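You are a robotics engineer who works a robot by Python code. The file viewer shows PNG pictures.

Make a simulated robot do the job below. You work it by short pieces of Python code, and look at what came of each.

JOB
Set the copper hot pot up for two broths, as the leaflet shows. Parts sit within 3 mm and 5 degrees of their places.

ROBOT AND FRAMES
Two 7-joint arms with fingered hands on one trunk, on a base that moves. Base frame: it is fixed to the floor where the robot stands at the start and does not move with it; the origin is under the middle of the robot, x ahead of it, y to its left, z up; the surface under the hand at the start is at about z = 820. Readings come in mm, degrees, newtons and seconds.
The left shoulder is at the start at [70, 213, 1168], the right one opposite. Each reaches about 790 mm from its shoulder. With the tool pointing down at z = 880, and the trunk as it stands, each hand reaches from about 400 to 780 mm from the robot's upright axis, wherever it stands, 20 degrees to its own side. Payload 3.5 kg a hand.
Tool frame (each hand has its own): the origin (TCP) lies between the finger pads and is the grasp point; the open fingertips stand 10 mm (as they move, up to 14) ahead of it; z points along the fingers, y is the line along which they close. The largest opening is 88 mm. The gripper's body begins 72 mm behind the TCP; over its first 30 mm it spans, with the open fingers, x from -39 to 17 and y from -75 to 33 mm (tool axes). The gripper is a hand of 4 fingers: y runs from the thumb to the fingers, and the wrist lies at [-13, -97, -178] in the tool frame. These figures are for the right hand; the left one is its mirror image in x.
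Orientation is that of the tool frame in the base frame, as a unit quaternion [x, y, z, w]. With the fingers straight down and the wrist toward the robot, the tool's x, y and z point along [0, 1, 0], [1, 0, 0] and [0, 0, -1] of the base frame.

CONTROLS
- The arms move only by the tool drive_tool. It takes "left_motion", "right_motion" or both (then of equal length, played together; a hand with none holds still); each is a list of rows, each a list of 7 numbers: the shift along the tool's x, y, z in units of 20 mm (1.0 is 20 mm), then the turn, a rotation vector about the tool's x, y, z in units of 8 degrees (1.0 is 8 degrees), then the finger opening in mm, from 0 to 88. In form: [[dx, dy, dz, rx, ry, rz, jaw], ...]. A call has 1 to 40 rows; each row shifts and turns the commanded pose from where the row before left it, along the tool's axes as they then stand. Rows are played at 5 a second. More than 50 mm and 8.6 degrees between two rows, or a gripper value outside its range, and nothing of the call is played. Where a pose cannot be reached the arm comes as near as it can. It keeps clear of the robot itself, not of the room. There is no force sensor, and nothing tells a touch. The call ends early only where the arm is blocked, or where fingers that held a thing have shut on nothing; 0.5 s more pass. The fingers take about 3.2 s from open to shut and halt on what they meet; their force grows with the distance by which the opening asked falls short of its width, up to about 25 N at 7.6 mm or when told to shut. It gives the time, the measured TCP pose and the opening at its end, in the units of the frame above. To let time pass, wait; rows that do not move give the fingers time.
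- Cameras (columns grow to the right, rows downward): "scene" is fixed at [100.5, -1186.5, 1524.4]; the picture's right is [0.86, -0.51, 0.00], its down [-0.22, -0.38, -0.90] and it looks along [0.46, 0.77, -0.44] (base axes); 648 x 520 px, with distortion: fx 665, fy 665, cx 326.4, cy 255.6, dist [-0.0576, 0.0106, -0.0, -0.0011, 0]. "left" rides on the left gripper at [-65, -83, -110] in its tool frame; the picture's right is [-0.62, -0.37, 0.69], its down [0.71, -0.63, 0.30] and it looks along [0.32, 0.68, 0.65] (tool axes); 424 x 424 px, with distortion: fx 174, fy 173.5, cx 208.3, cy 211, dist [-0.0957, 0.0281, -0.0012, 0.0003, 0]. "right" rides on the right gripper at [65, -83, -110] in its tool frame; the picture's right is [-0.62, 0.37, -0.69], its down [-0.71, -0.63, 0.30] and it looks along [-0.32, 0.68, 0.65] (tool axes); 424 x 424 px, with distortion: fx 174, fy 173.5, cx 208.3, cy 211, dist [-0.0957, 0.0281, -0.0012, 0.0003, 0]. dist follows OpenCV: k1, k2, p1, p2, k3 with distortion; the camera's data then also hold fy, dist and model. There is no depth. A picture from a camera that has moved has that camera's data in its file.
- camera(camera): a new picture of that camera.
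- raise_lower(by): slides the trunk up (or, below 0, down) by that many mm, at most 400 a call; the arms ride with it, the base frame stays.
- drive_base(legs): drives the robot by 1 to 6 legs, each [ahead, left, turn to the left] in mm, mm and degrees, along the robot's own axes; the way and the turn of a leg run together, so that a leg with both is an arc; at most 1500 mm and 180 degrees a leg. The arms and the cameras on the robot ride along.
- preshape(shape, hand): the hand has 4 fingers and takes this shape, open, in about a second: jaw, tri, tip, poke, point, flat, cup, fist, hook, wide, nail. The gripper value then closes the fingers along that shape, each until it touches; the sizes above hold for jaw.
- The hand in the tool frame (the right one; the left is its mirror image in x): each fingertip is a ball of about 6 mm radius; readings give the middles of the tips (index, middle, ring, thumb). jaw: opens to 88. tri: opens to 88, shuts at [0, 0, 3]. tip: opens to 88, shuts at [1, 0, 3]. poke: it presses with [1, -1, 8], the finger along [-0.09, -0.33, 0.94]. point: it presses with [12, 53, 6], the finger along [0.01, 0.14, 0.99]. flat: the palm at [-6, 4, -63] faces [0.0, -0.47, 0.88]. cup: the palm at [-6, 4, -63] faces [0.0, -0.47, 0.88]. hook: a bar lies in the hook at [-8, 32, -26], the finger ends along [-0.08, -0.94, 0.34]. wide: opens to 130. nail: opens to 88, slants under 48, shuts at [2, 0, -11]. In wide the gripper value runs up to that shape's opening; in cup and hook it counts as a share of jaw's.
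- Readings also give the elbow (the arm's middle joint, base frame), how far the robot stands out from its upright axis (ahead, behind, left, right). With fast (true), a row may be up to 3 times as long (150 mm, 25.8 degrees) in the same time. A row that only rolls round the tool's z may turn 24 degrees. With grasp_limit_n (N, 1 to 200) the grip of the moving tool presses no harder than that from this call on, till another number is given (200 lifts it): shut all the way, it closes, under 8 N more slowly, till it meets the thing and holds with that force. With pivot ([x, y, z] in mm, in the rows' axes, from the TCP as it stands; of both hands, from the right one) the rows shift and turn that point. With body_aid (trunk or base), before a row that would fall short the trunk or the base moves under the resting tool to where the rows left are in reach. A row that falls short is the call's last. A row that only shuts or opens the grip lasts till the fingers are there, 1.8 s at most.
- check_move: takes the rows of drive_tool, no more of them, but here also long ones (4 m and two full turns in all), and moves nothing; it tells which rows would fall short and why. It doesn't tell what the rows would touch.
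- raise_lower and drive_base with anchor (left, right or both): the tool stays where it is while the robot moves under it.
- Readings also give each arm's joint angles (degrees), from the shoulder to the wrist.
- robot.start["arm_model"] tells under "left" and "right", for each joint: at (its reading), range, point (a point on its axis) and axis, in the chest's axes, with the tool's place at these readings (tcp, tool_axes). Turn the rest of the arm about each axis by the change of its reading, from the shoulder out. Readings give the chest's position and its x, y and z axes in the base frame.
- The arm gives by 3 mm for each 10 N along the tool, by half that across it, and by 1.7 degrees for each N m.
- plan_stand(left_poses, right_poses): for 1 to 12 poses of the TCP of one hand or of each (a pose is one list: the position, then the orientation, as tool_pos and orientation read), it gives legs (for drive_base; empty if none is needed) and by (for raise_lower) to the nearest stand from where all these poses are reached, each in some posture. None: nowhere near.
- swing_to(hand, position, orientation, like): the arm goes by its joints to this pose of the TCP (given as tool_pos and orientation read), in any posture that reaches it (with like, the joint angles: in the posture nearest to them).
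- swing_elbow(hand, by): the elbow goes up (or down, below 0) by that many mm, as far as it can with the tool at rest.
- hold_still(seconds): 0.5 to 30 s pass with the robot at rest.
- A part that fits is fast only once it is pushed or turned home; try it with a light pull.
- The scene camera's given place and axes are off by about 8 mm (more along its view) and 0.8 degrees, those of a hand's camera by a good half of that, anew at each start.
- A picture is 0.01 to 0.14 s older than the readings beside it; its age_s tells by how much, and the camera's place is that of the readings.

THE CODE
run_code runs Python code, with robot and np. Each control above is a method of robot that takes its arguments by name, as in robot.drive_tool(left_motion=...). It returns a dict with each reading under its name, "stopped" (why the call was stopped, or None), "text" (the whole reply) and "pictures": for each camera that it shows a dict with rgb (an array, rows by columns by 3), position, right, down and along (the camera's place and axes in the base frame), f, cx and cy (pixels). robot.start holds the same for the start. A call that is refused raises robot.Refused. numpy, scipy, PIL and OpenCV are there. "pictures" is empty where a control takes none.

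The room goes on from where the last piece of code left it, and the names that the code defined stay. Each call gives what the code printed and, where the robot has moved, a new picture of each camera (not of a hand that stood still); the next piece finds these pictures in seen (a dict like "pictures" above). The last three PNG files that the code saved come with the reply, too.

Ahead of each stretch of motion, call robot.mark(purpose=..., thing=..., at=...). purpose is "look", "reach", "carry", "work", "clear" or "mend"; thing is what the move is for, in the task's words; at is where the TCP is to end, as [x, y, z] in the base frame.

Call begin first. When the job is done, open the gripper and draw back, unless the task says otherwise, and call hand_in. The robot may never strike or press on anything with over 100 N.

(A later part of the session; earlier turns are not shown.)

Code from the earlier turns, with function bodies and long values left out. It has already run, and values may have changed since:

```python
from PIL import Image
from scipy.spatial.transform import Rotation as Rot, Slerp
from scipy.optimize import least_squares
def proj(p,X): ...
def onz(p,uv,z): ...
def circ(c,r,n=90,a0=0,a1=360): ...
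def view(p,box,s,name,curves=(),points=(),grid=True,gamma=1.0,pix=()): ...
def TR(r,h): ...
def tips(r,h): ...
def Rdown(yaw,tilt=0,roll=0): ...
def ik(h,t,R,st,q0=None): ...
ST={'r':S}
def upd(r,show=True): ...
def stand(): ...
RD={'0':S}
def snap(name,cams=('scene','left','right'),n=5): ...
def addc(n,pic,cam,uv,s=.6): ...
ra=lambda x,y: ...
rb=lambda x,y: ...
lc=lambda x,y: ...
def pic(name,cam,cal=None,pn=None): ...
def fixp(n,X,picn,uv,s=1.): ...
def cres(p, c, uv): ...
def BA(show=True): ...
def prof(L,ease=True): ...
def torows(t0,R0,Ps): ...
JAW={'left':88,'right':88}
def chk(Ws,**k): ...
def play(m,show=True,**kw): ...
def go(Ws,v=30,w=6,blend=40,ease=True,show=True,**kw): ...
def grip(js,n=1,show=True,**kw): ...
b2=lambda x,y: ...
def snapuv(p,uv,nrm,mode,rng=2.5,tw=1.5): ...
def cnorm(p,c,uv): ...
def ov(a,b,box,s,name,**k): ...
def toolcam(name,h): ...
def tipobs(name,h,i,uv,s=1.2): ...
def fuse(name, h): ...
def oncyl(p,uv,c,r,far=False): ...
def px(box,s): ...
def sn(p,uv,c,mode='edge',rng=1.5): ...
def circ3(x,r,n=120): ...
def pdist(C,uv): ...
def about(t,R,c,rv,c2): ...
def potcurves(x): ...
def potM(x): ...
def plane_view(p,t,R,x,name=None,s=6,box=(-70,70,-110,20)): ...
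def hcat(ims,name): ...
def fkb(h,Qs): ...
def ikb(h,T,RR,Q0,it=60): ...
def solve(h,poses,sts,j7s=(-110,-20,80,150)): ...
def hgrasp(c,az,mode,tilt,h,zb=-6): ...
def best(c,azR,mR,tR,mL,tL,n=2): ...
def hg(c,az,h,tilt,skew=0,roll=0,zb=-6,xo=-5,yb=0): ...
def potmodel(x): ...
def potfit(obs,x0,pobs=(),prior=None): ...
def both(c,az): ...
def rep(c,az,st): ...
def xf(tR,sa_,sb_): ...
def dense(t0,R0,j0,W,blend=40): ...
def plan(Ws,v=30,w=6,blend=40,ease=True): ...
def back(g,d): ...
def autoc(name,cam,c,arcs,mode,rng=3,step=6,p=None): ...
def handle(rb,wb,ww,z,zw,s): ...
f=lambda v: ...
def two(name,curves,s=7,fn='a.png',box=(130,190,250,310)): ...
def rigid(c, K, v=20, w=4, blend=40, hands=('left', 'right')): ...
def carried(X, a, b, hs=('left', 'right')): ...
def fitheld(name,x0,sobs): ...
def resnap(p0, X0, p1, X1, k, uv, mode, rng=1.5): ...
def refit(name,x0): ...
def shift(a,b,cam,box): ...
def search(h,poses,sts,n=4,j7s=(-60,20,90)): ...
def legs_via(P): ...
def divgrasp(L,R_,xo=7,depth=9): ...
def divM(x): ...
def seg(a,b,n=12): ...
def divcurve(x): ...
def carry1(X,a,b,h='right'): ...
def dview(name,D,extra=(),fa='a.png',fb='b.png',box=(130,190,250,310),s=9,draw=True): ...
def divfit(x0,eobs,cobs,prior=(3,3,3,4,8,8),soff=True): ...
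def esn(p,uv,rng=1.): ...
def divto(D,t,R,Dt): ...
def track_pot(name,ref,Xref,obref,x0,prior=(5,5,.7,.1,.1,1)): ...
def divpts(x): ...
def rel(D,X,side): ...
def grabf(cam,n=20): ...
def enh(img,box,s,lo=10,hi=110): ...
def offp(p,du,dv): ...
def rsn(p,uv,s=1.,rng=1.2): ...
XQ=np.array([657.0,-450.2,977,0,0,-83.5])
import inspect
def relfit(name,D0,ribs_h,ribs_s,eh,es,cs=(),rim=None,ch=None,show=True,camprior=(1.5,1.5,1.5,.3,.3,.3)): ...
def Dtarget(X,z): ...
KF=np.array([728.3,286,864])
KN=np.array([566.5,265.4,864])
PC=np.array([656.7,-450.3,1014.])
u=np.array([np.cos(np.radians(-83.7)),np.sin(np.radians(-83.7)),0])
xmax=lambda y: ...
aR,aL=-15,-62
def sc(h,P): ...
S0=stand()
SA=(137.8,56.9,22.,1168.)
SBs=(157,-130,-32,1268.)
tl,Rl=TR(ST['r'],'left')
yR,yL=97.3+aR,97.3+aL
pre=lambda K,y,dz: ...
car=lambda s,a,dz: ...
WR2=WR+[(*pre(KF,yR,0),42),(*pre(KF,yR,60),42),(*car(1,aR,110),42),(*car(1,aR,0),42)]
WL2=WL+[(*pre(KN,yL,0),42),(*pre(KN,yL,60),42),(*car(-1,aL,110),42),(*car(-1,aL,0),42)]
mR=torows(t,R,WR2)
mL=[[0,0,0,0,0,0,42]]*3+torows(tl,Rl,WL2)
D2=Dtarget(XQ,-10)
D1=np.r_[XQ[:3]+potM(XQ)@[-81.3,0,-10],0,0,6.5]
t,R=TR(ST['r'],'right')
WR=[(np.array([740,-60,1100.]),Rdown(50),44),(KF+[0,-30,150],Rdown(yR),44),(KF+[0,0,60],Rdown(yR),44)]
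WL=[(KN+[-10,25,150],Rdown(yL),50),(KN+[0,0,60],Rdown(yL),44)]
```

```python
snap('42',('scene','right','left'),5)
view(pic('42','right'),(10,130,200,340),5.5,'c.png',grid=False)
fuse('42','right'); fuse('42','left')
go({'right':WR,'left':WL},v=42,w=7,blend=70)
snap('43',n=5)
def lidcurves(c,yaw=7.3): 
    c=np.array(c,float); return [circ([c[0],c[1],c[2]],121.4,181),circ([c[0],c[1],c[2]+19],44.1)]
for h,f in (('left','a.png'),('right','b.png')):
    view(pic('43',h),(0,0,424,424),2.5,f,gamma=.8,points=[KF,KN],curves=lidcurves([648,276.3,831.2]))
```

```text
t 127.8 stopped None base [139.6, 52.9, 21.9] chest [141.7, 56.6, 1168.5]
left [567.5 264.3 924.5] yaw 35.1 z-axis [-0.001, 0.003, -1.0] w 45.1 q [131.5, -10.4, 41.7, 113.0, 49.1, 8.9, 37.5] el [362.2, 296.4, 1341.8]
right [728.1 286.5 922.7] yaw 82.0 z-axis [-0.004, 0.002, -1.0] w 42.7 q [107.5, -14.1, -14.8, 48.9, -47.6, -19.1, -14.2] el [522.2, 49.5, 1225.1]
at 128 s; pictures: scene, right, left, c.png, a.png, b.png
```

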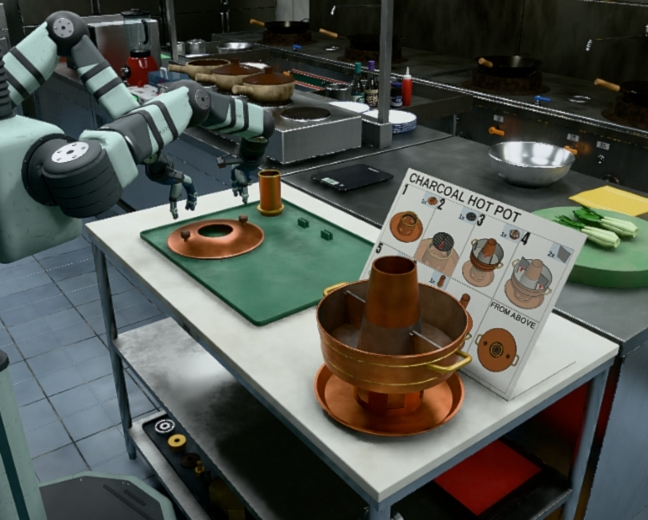

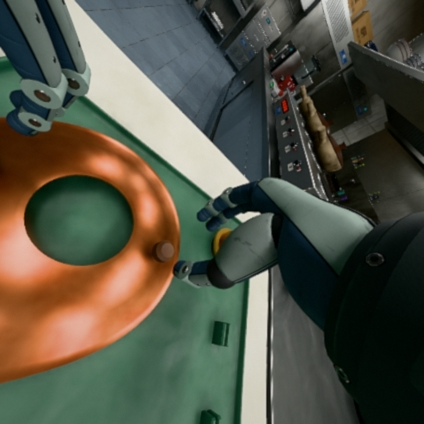

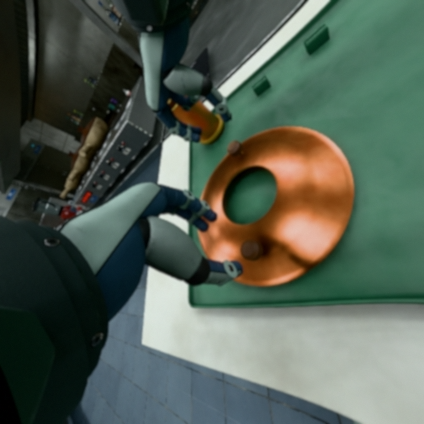

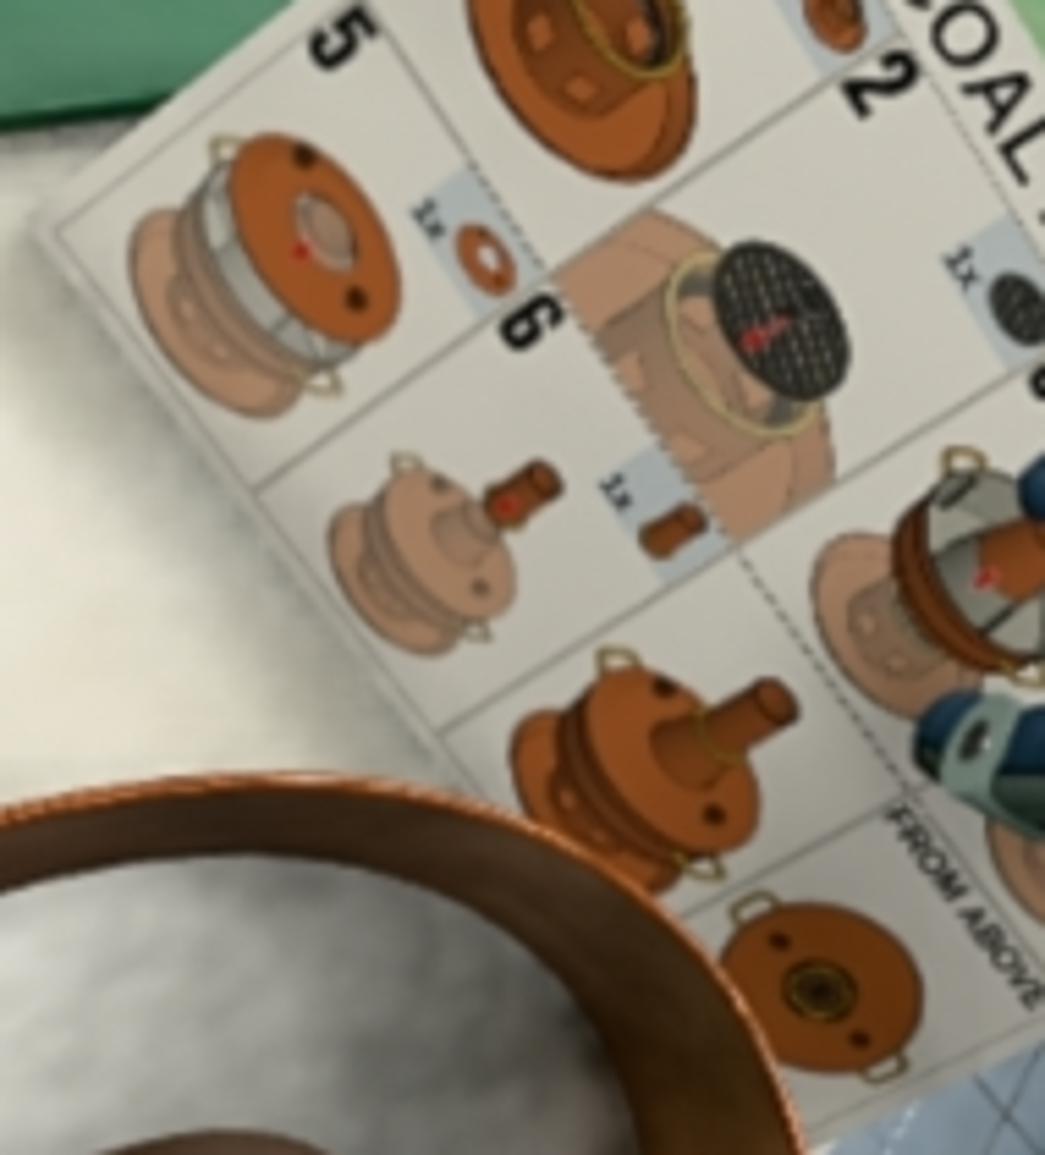

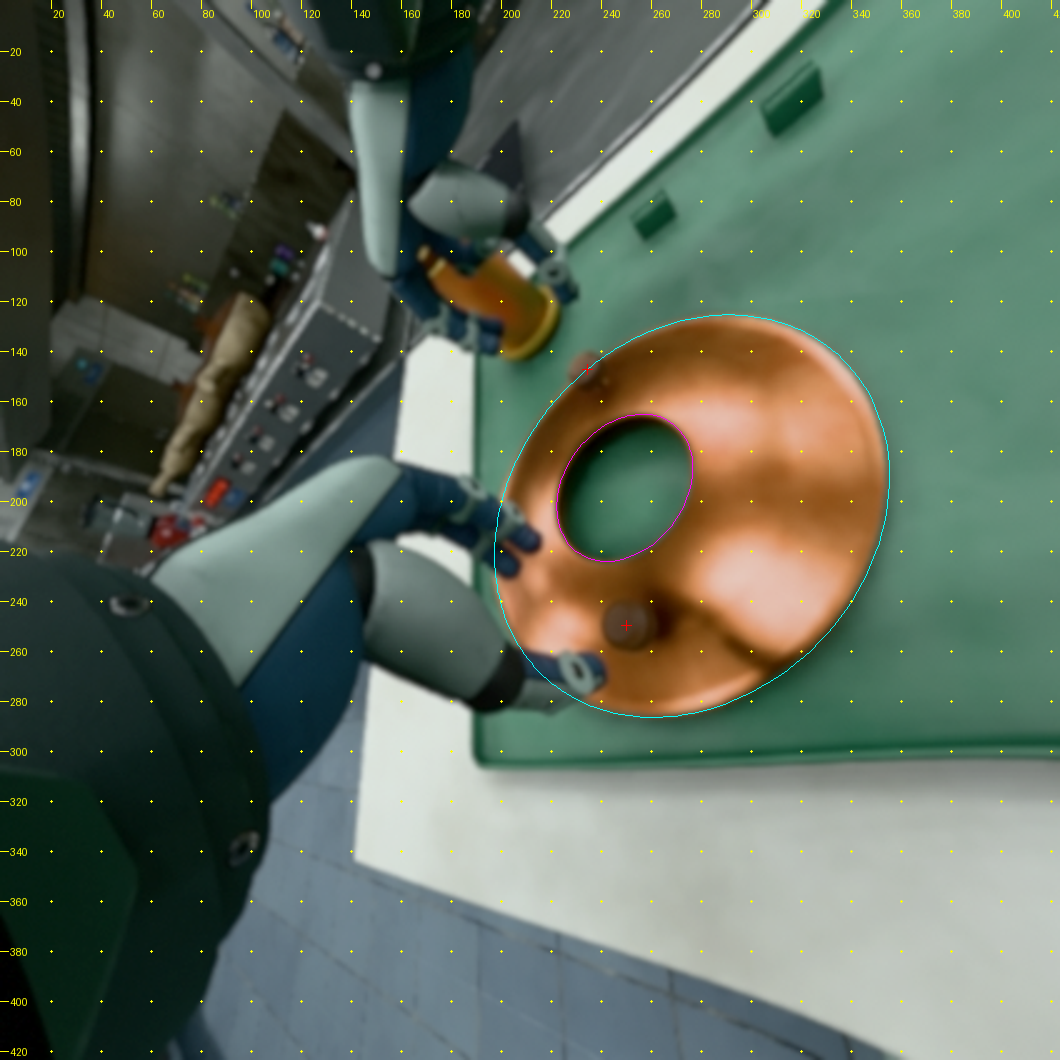

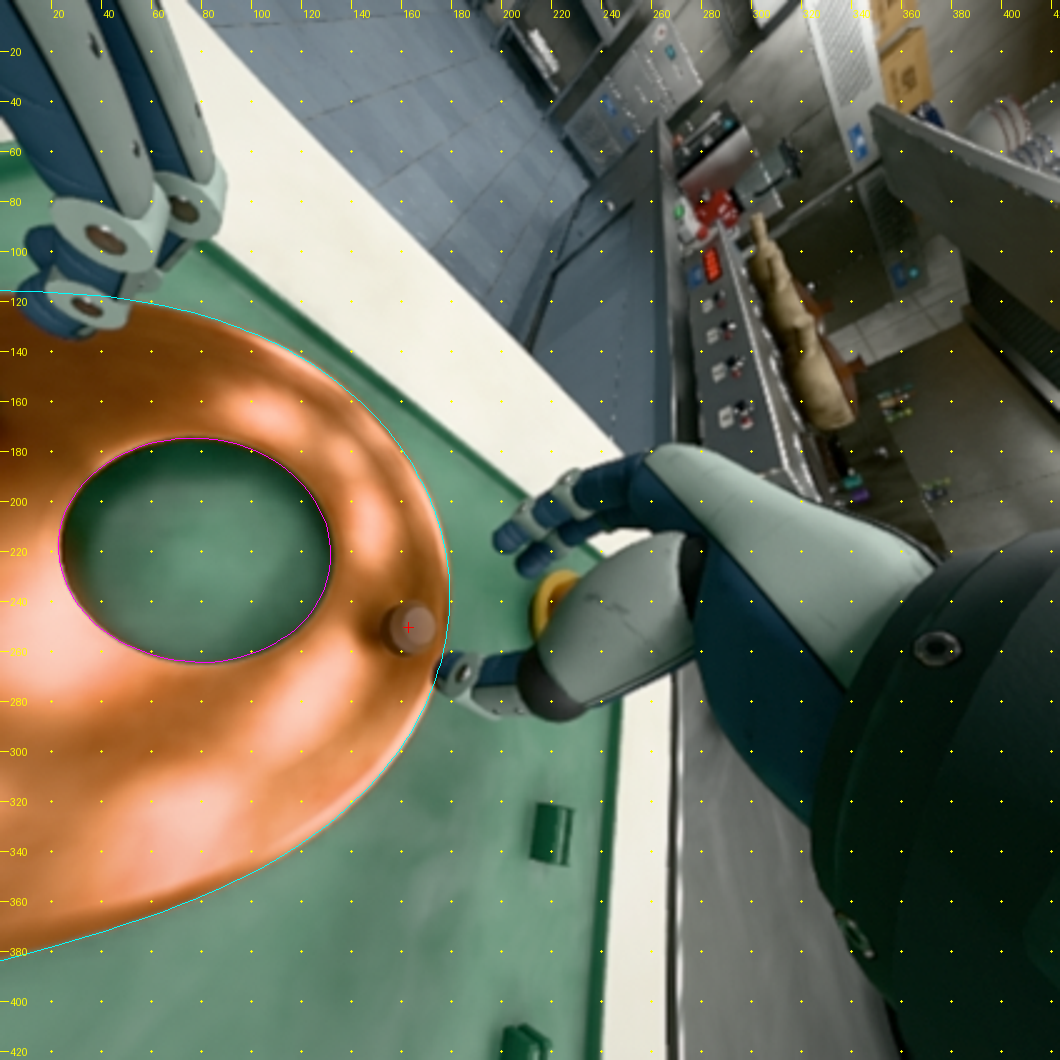

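```python
def knobc(K,r=11.5,h=6): return [circ([K[0],K[1],K[2]+h],r),circ([K[0],K[1],K[2]-h],r)]
def crop(n,c,X,half,s,curves=(),gamma=.7,points=()):
    p=pic(n,c); u_,v_=proj(p,X)[0].round(); return view(p,(u_-half,v_-half,u_+half,v_+half),s,None,curves=curves,gamma=gamma,points=points)
def sheet(rows,name):
    W=max(sum(i.width for i in r) for r in rows); H=sum(max(i.height for i in r) for r in rows); o=Image.new('RGB',(W,H)); y=0
    for r in rows:
        x=0
        for i in r: o.paste(i,(x,y)); x+=i.width
        y+=max(i.height for i in r)
    o.save(name)
V=[('43','left',KN,18,10),('43','right',KF,18,10),('43','left',KF,12,15),('43','scene',KN,10,18),('43','scene',KF,10,18)]
sheet([[crop(*a) for a in V],[crop(*a,curves=knobc(a[2])) for a in V]],'a.png')
for h in ('left','right'): print(h,ST['r'][h+'_fingertips'],ST['r'][h+'_gripper_width'])
print(RD['41']['right_fingertips'],RD['41']['right_gripper_width'],RD['39']['right_fingertips'])
```

```text
left [[-6.6, 27.7, 2.7], [6.6, 27.8, 2.9], [20.8, -5.8, -46.5], [0.7, -28.7, 3.0]] 45.1
right [[7.5, 26.6, 3.8], [-6.7, 27.7, 3.0], [-21.4, -6.5, -46.7], [0.7, -28.4, 2.6]] 42.7
[[7.3, 23.2, 3.9], [-7.0, 23.7, 2.9], [-21.4, -6.5, -46.7], [-0.8, -23.0, 1.9]] 32.8 [[8.9, 4.8, 3.9], [-8.5, 4.9, 3.2], [-20.9, -3.6, -55.2], [-0.8, -6.4, 2.7]]
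at 128 s; pictures: a.png
```

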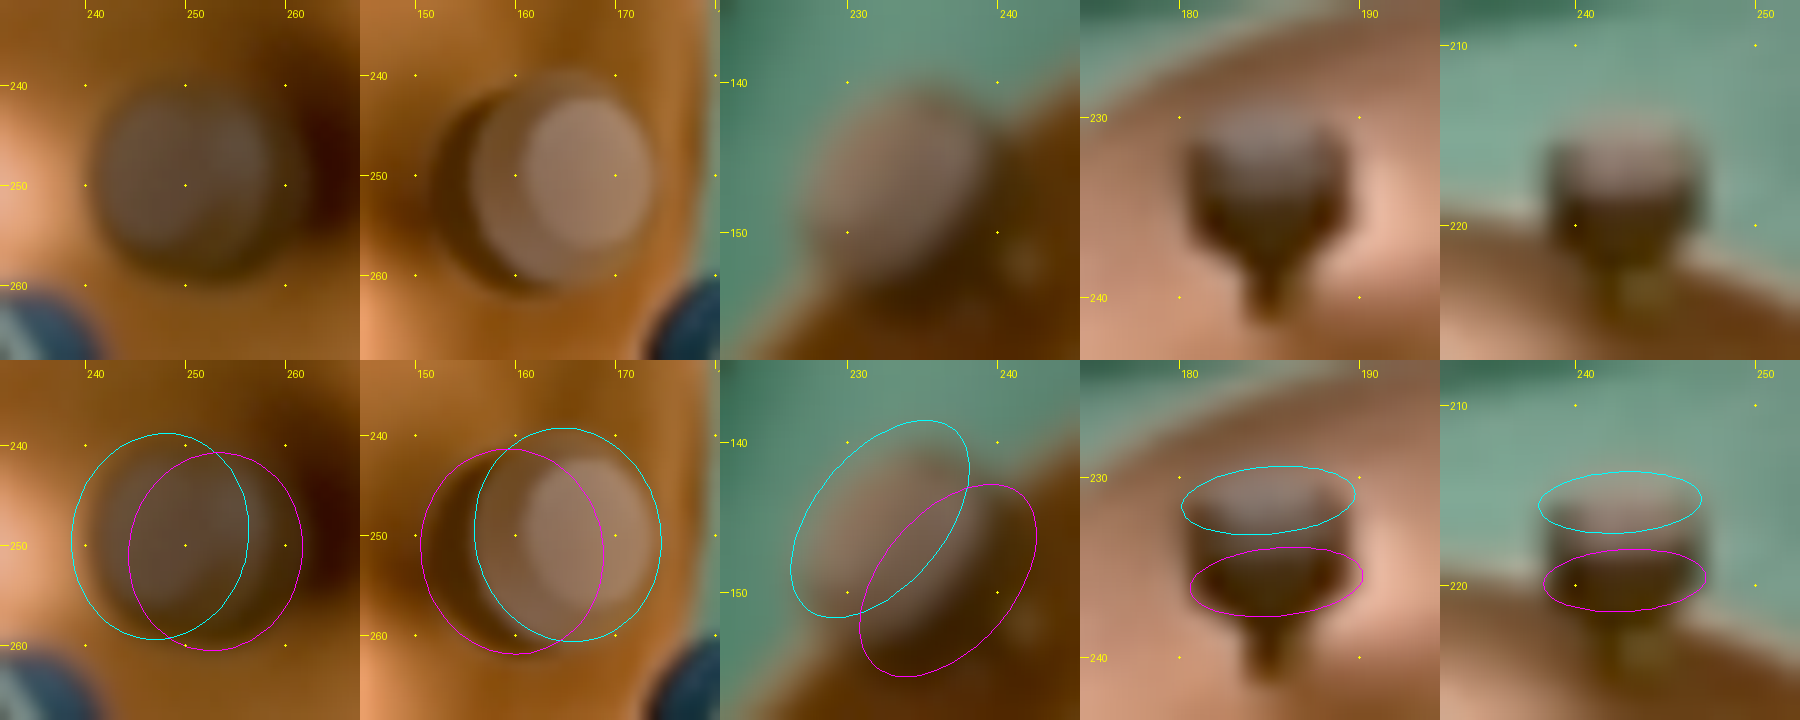

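```python
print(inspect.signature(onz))
kR=onz(pic('43','right'),(167.2,249.7),871.5); kL=onz(pic('43','left'),(247,249),871.5); print(kR,kL)
# lid fits by each hand camera
LF={}
for h,arcs in (('right',[(-75,-15),(5,100)]),('left',[(-150,-10),(25,95)])):
    p=pic('43',h); a=autoc('43',h,np.array([648,276.3,831.2,121.4]),arcs,'edge',2.,6); b=autoc('43',h,np.array([648,276.3,850.2,44.1]),[(0,350)],'edge',2.,12)
    f=lambda x:np.r_[pdist(proj(p,circ([x[0],x[1],831.2+x[2]],121.2,181)),a),pdist(proj(p,circ([x[0],x[1],850.2+x[2]],44.1)),b),x[2]/1.]
    o=least_squares(f,[648,276.3,0],loss='soft_l1',f_scale=.5); LF[h]=o.x; print(h,o.x,'rms',np.sqrt(np.mean(o.fun**2)),'toolcam',toolcam('43',h)[0],TR(RD['43'],h)[0])
```

```text
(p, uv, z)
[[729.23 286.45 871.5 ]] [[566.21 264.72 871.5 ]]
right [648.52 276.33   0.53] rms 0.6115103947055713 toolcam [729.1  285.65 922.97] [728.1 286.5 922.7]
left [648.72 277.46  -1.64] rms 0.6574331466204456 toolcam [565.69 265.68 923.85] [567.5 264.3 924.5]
at 128 s; pictures: none, as the robot has not moved
```

```python
tR,RR=fuse('43','right'); tL,RL=fuse('43','left')
go({'right':[(tR+[0,0.6,-59.8],RR,38)],'left':[(tL+[0.9,-0.5,-61.5],RL,38)]},v=18,w=4)
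snap('44',n=3)
V=[('44','left',KN,45,6),('44','right',KF,45,6)]; V2=[('44','scene',KN,22,12),('44','scene',KF,22,12)]
sheet([[crop(*a) for a in V],[crop(*a) for a in V2]],'a.png')
```

```text
t 129.6 stopped None base [139.6, 52.9, 21.9] chest [141.5, 55.4, 1168.6]
left [566.7 264.6 862.7] yaw 35.1 z-axis [0.001, 0.002, -1.0] w 38.8 q [120.0, -12.8, 38.5, 108.4, 50.5, 16.6, 38.3] el [392.9, 294.9, 1289.4]
right [729.4 285.8 864. ] yaw 81.9 z-axis [-0.004, 0.002, -1.0] w 36.7 q [98.3, -13.2, -14.6, 42.8, -44.0, -17.6, -16.7] el [527.6, 45.6, 1181.7]
at 130 s; pictures: scene, right, left, a.png
```

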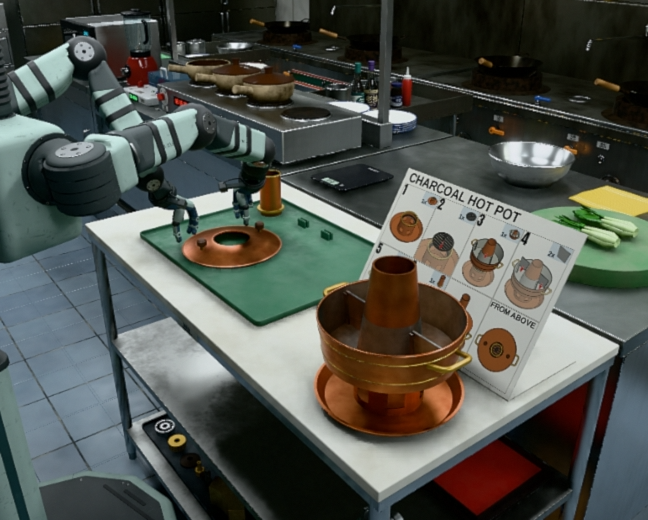

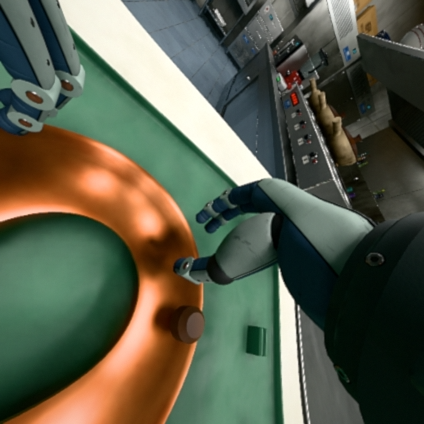

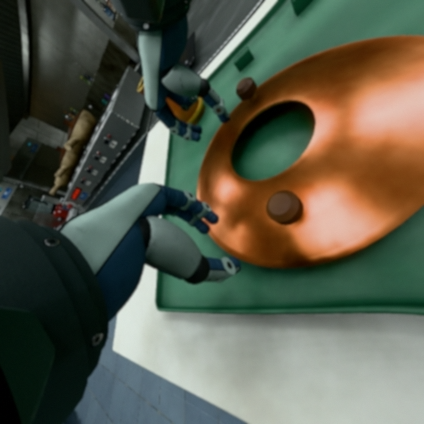

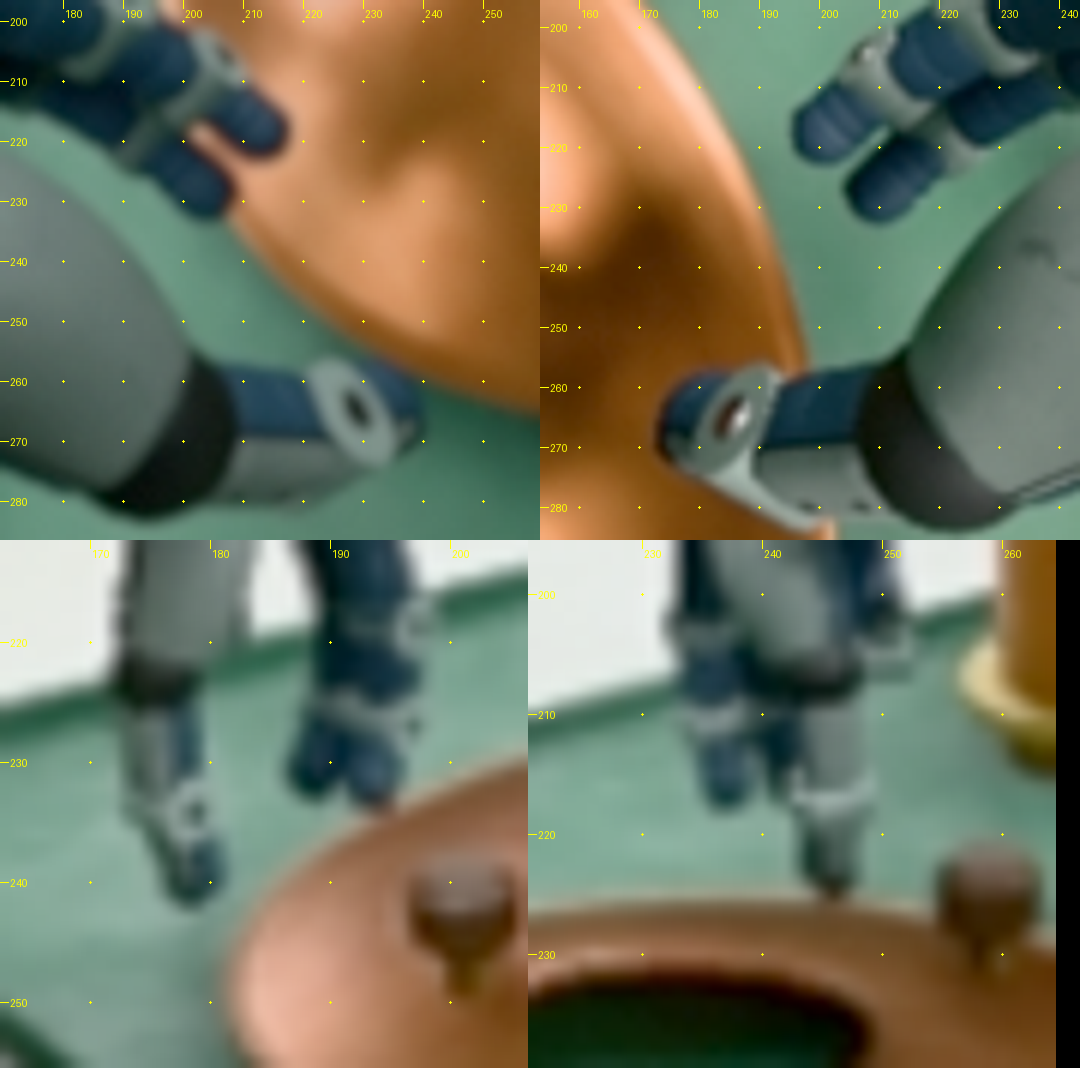

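```python
snap('45',n=5)
print('lid still?',shift('44','45','scene',(180,222,285,270)),'ext',shift('43','45','scene',(270,195,286,218)),'pot',shift('41','45','scene',(445,345,475,378)),'mat',shift('43','45','scene',(235,305,290,332)))
kR=onz(pic('45','right'),(192,324),871.5)[0]; kL=onz(pic('45','left'),(280,204),871.5)[0]; kR2=onz(pic('45','left'),(243,86),871.5)[0]; print(kR,kL,kR2,np.linalg.norm(kR-kL),np.degrees(np.arctan2(*(kR-kL)[[1,0]])))
c=(kR+kL)/2; c[2]=831.2; print(c)
for h,f in (('left','a.png'),('right','b.png')):
    view(pic('45',h),(0,0,424,424),2.5,f,gamma=.8,points=[kR,kL],curves=lidcurves(c)+[circ(kR,8),circ(kL,8)])
view(pic('45','scene'),(160,165,300,280),7,'c.png',gamma=.8,points=[kR,kL],curves=lidcurves(c))
```

```text
lid still? (array([ 0.01, -0.01]), 0.999) ext (array([-0.01,  0.01]), 0.998) pot (array([-0.03,  0.05]), 0.995) mat (array([-0.05,  0.02]), 0.999)
[741.34 225.34 871.5 ] [583.03 200.33 871.5 ] [736.33 222.99 871.5 ] 160.27223415859564 8.979937254826485
[662.19 212.84 831.2 ]
at 130 s; pictures: a.png, b.png, c.png
```

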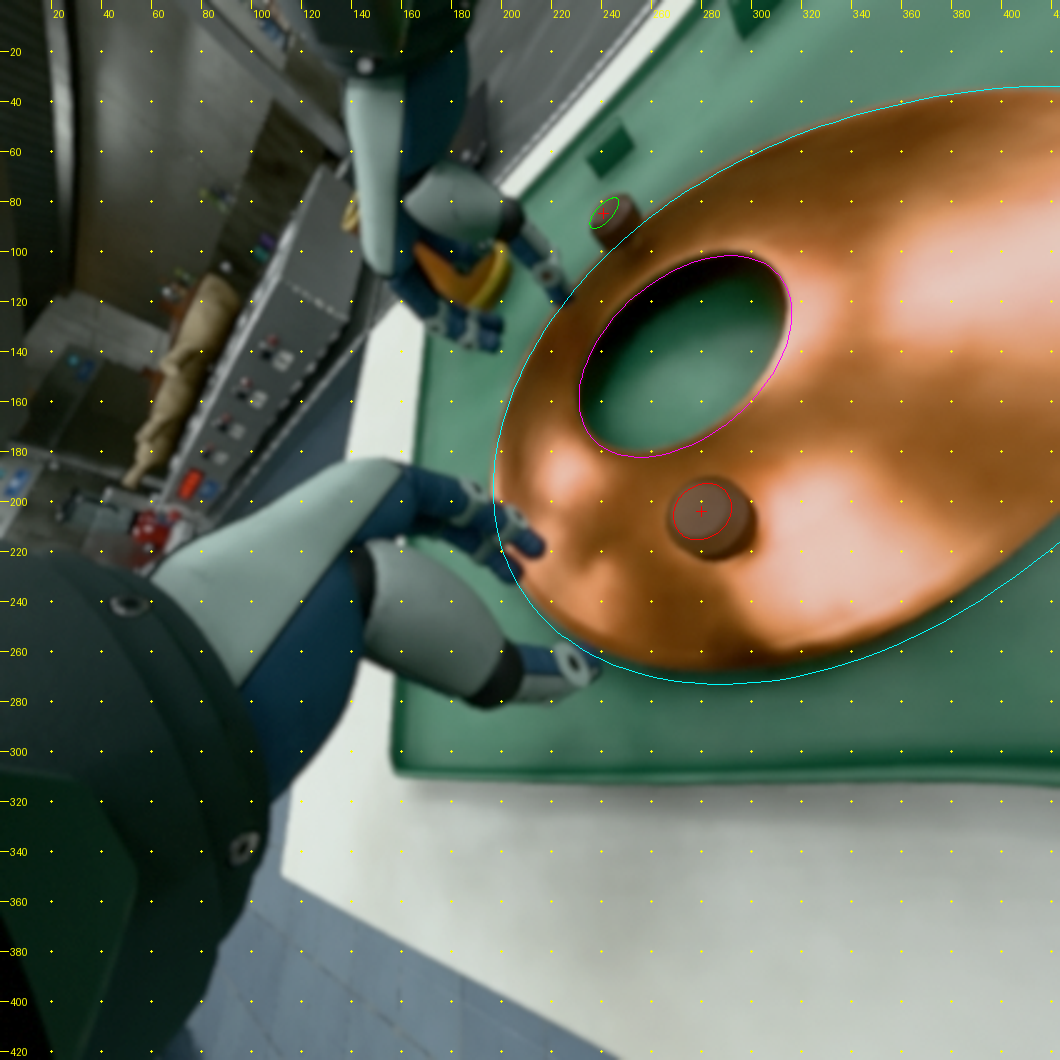

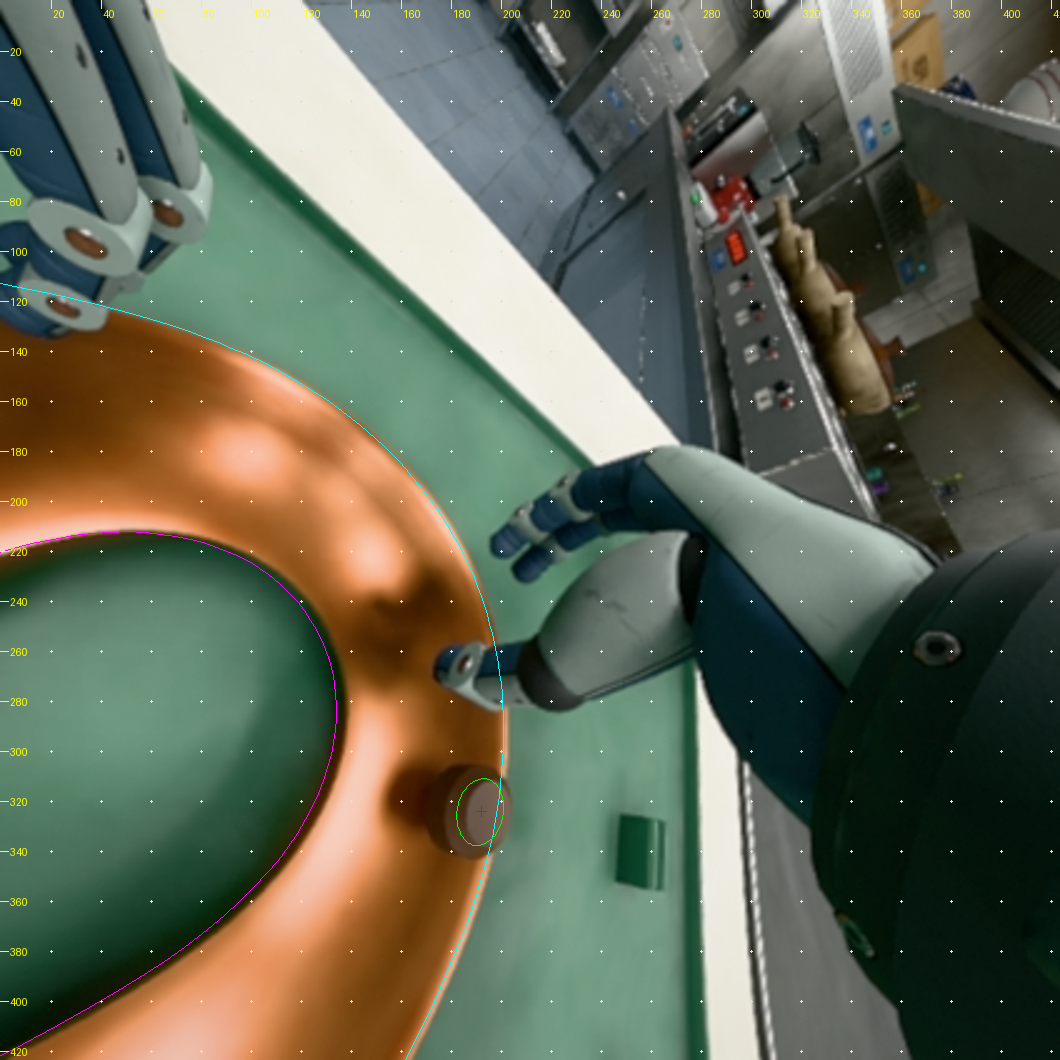

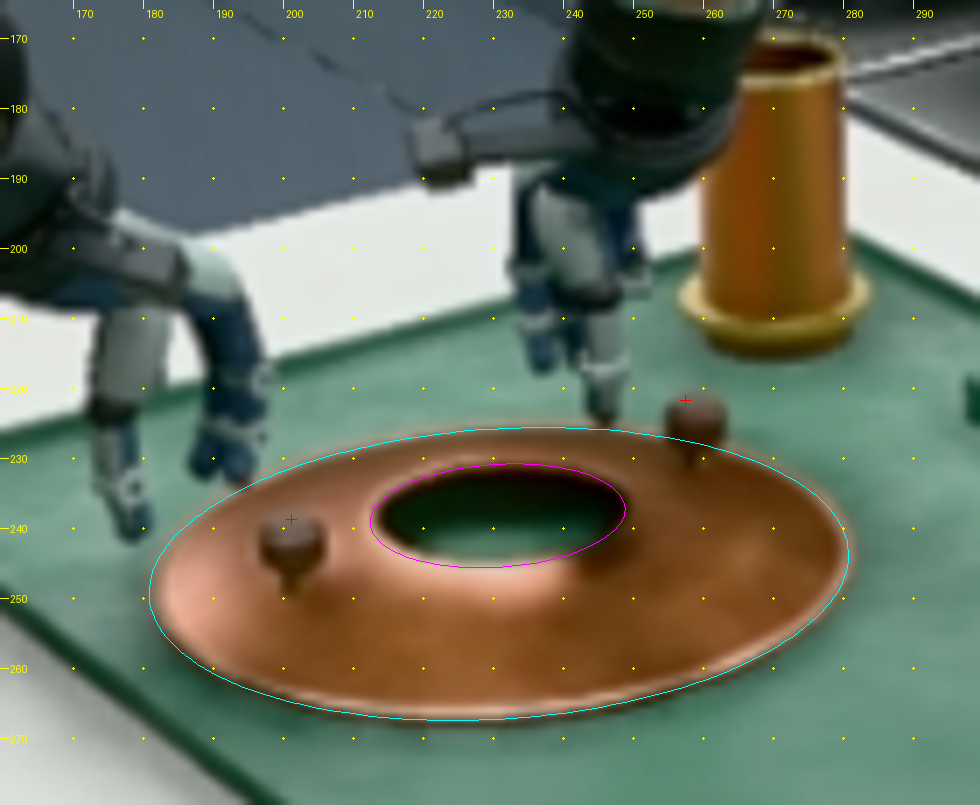

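```python
def lidfit(n,h,c0,arcs,harcs=[(0,350)],rngs=(4,1.5),zp=1.):
    p=pic(n,h); x=np.array(c0,float); z0=c0[2]
    for rg in rngs:
        a=autoc(n,h,np.array([x[0],x[1],x[2],121.2]),arcs,'edge',rg,5); b=autoc(n,h,np.array([x[0],x[1],x[2]+19,44.1]),harcs,'edge',rg,10)
        f=lambda x:np.r_[pdist(proj(p,circ([x[0],x[1],x[2]],121.2,181)),a),pdist(proj(p,circ([x[0],x[1],x[2]+19],44.1)),b),(x[2]-z0)/zp]
        o=least_squares(f,x,loss='soft_l1',f_scale=.5); x=o.x
    print(h,x,'rms %.2f'%np.sqrt(np.mean(o.fun**2))); return x,np.r_[a,b]
c0=[663.3,212.7,831.2]
xr,pr=lidfit('45','right',c0,[(-20,0),(25,115)],[(-40,150)]); xl,pl=lidfit('45','left',c0,[(-50,-5),(45,100),(160,215)]); xs,ps_=lidfit('45','scene',c0,[(30,350)],rngs=(1.5,1.))
for h in ('right','left'): print(h,toolcam('45',h)[0],TR(RD['45'],h)[0])
KF2=np.array([743.7,224.5,864]); KN2=np.array([583,200.8,864])
kc=lambda K:[circ([K[0],K[1],871.5],8),circ([K[0],K[1],867],11.3),circ([K[0],K[1],859],11.3)]
V=[('45','left',KN2,24,9),('45','right',KF2,24,9),('45','scene',KN2,12,18),('45','scene',KF2,12,18)]
sheet([[crop(*a) for a in V],[crop(*a,curves=kc(a[2])) for a in V]],'a.png')
```

```text
right [664.91 214.27 831.25] rms 0.75
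left [666.12 213.92 829.99] rms 0.48
scene [665.84 217.28 829.26] rms 0.47
right [728.61 286.81 862.82] [729.4 285.8 864. ]
left [567.55 265.75 863.36] [566.7 264.6 862.7]
at 130 s; pictures: a.png
```

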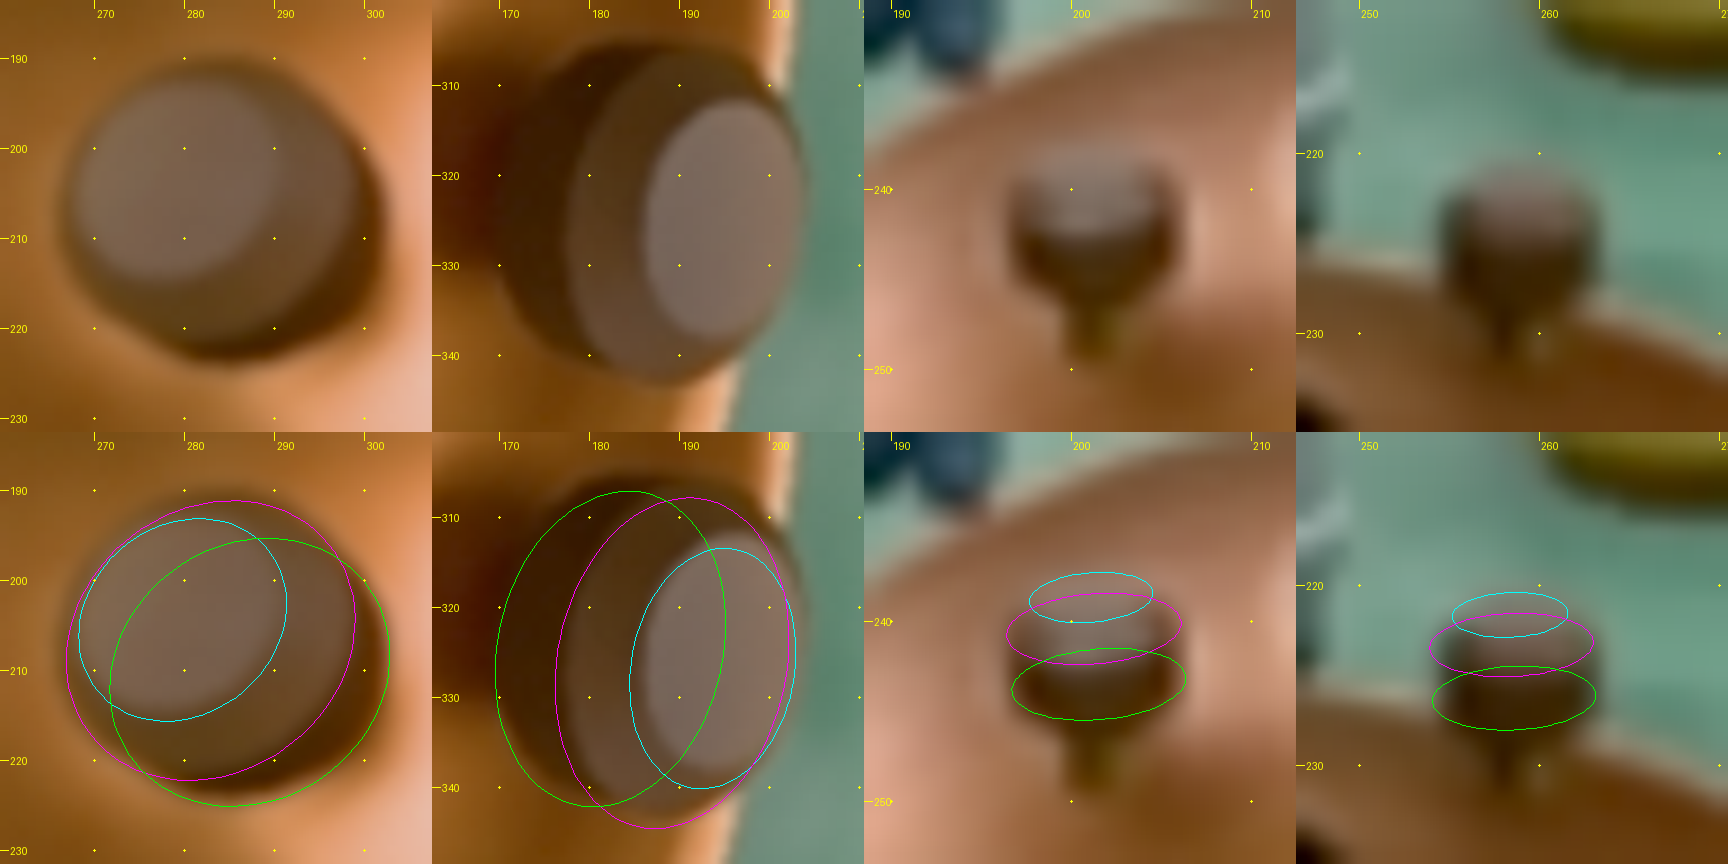

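```python
kR=onz(pic('45','right'),(194.8,324.8),871.5)[0]; kL=onz(pic('45','left'),(279.2,203.6),870.3)[0]; print(kR,kL,np.linalg.norm((kR-xr)[:2]),np.linalg.norm((kL-xl)[:2]),np.degrees(np.arctan2(*(kR-xr)[[1,0]])),np.degrees(np.arctan2(*(xl-kL)[[1,0]])))
dR=kR+[0.5,0,-8.0]-toolcam('45','right')[0]; dL=kL+[0,0,-7.5]-toolcam('45','left')[0]; print(dR,dL)
tR,RR=fuse('45','right'); tL,RL=fuse('45','left')
Z=lambda a:Rot.from_euler('z',a,degrees=True).as_matrix()
def hop(t,R,d,a): return [(t+[0,0,34],R,42),(t+d+[0,0,34],Z(a)@R,42),(t+d,Z(a)@R,38)]
WR=hop(tR,RR,dR,1); WL=hop(tL,RL,dL,-2)
chk({'right':WR,'left':WL},v=18,w=4,blend=12)
print(solve('left',[WL[-1][:2]],[stand()])[:2], ik('left',*WL[-1][:2],stand(),ST['r']['left_joint angles']))
```

```text
[743.88 225.59 871.5 ] [584.04 201.29 870.3 ] 79.78124121443982 83.04674400834955 8.15378828593591 8.747733441456957
[ 15.77 -61.22   0.68] [ 16.49 -64.46  -0.56]
9 rows; every row is in reach
left fingertips at the last pose, as now bent (base frame): [[608.0, 208.0, 859.0], [600.0, 220.0, 859.0], [567.0, 214.0, 909.0], [562.0, 186.0, 859.0]]
right fingertips at the last pose, as now bent (base frame): [[741.0, 251.0, 860.0], [754.0, 249.0, 860.0], [765.0, 217.0, 911.0], [741.0, 199.0, 861.0]]
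(array([[108.92, -13.19,  53.69,  97.51,  66.77,  18.44,  31.82]]), array([9.81])) (array([110.47, -14.37,  51.87,  97.9 ,  64.68,  17.15,  32.92]), np.float64(2.7889307387610035e-05))
at 130 s; pictures: scene
```

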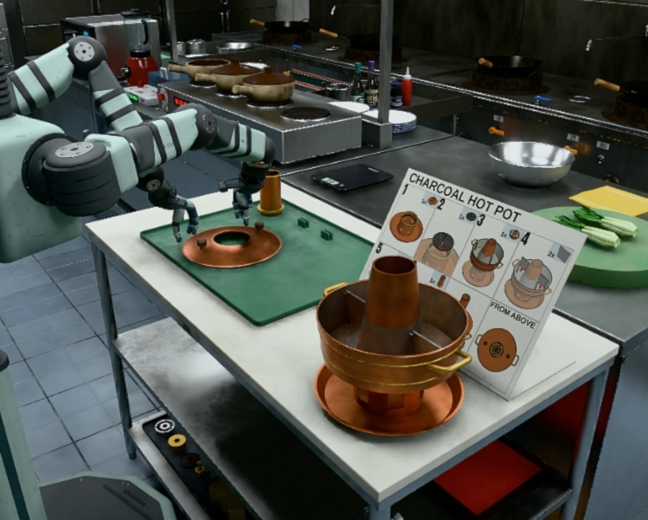

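```python
robot.mark(purpose='mend',thing='lid',at=[float(v) for v in tR+dR])
go({'right':WR,'left':WL},v=13,w=4,blend=12)
snap('46',n=3)
KF2=np.r_[kR[:2],864]; KN2=np.r_[kL[:2],864]
V=[('46','left',KN2,45,7),('46','right',KF2,45,7)]; V2=[('46','scene',KN2,22,14),('46','scene',KF2,22,14)]
def tcpk(n,h): t,R=toolcam(n,h); return [circ([t[0],t[1],t[2]+8],8),circ([t[0],t[1],t[2]+3],11.4)]
sheet([[crop(*a,curves=tcpk('46',a[1])) for a in V],[crop(*a) for a in V2]],'a.png')
print(shift('45','46','scene',(215,245,285,270)))
```

```text
t 132.5 stopped None base [139.6, 52.9, 21.9] chest [141.8, 55.0, 1168.1]
left [583.5 199.  862.1] yaw 33.1 z-axis [-0.004, 0.0, -1.0] w 38.8 q [111.1, -14.9, 51.9, 98.0, 64.6, 16.5, 33.6] el [406.8, 286.6, 1252.4]
right [744.5 225.8 863.7] yaw 83.5 z-axis [0.0, 0.002, -1.0] w 38.5 q [101.7, -8.4, -18.5, 51.1, -50.3, -14.2, -23.6] el [538.7, 22.8, 1200.4]
(array([ 9.2 , -0.34]), 0.821)
at 132 s; pictures: scene, right, left, a.png
```

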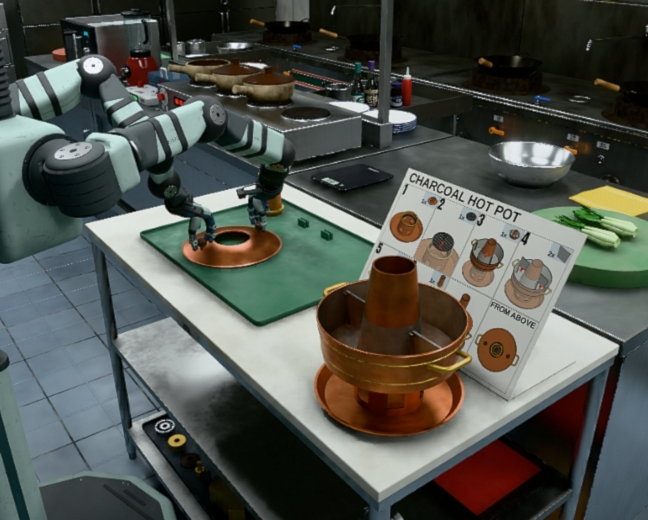

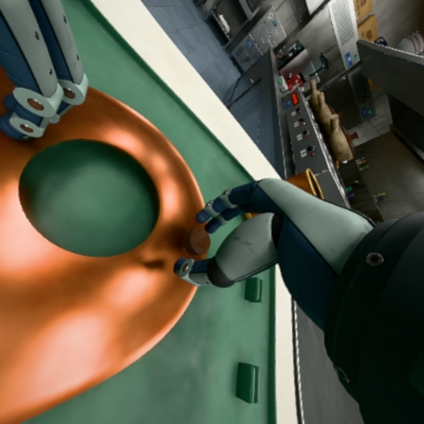

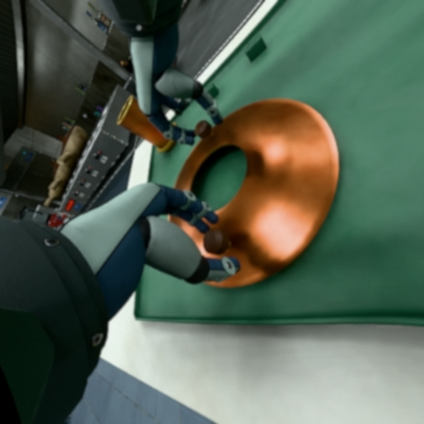

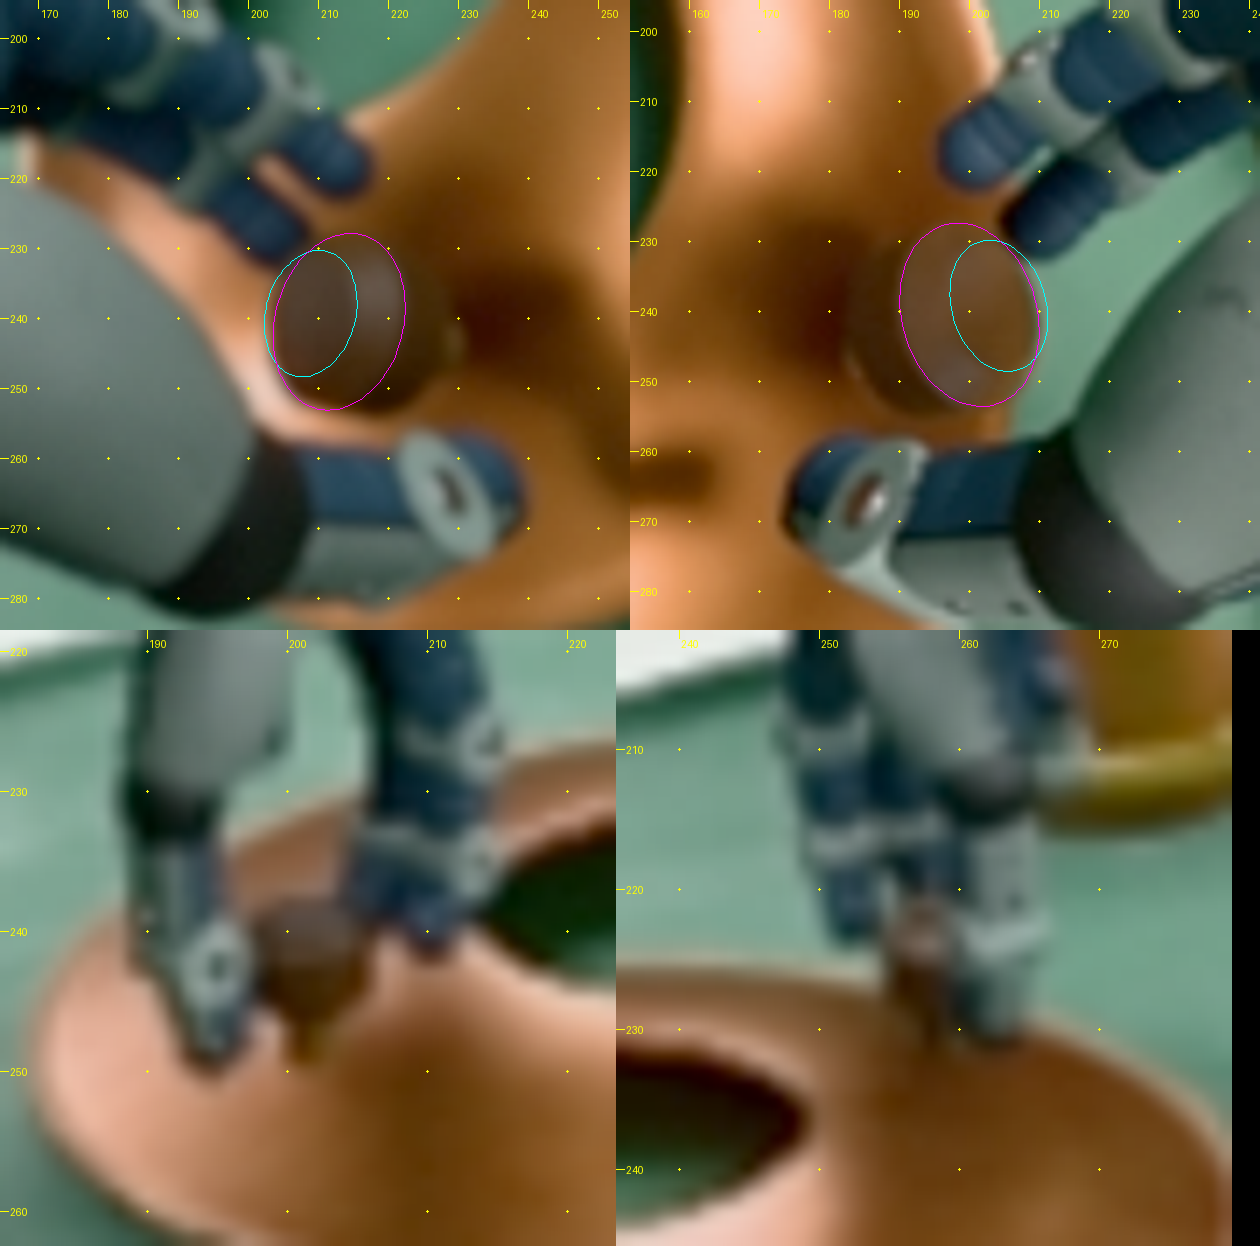

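```python
robot.mark(purpose='reach',thing='lid',at=[float(v) for v in TR(ST['r'],'right')[0]])
grip({'left':8,'right':8},1,grasp_limit_n=18)
snap('47',n=3)
V=[('47','left',KN2,45,7),('47','right',KF2,45,7)]; V2=[('47','scene',KN2,22,14),('47','scene',KF2,22,14)]
sheet([[crop(*a,curves=tcpk('47',a[1])) for a in V],[crop(*a) for a in V2]],'a.png')
for h in ('left','right'): print(h,ST['r'][h+'_fingertips'],ST['r'][h+'_gripper_width'])
fuse('47','left'); fuse('47','right')
c=(TR(ST['r'],'left')[0]+TR(ST['r'],'right')[0])/2; d=TR(ST['r'],'right')[0]-TR(ST['r'],'left')[0]; yaw0=np.degrees(np.arctan2(d[1],d[0])); print(c,d,yaw0)
cc=xf((PC+[0,0,115],np.eye(3)),SBs,stand())[0]; rot=(-83.6-yaw0)-(SBs[2]-stand()[2]); print(cc,rot)
m=rigid(c,[(c+[0,0,45],[0,0,0]),(cc,[0,0,rot])],v=16,w=3.5,blend=30); print(len(m['left_motion']),robot.check_move(**m)['text'])
```

```text
t 134.7 stopped None base [139.6, 52.9, 21.9] chest [140.5, 55.2, 1168.8]
left [583.5 199.1 862. ] yaw 33.1 z-axis [-0.004, 0.0, -1.0] w 18.7 q [111.2, -14.9, 51.9, 98.1, 64.6, 16.5, 33.7] el [406.6, 286.3, 1252.9]
right [744.4 225.9 863.5] yaw 83.5 z-axis [0.002, 0.002, -1.0] w 16.1 q [101.8, -8.5, -18.5, 51.4, -50.2, -14.0, -23.5] el [538.7, 22.8, 1200.4]
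left [[-6.8, 14.1, 3.0], [7.8, 16.4, 2.7], [20.7, -3.9, -54.2], [-0.6, -15.3, 2.0]] 18.7
right [[7.8, 11.4, 3.1], [-7.2, 13.8, 2.8], [-20.7, -5.4, -54.2], [-0.1, -16.8, 2.0]] 16.1
[663.81 212.5  862.7 ] [160.75  26.68   3.4 ] 9.424081847069314
[ 692.82  267.93 1029.8 ] -39.12408184706931
16 every row is in reach
left fingertips at the last pose, as now bent (base frame): [[635.0, 301.0, 1026.0], [638.0, 316.0, 1026.0], [620.0, 331.0, 1083.0], [607.0, 311.0, 1027.0]]
right fingertips at the last pose, as now bent (base frame): [[767.0, 241.0, 1028.0], [779.0, 232.0, 1028.0], [775.0, 209.0, 1085.0], [753.0, 216.0, 1029.0]]
at 135 s; pictures: scene, right, left, a.png
```

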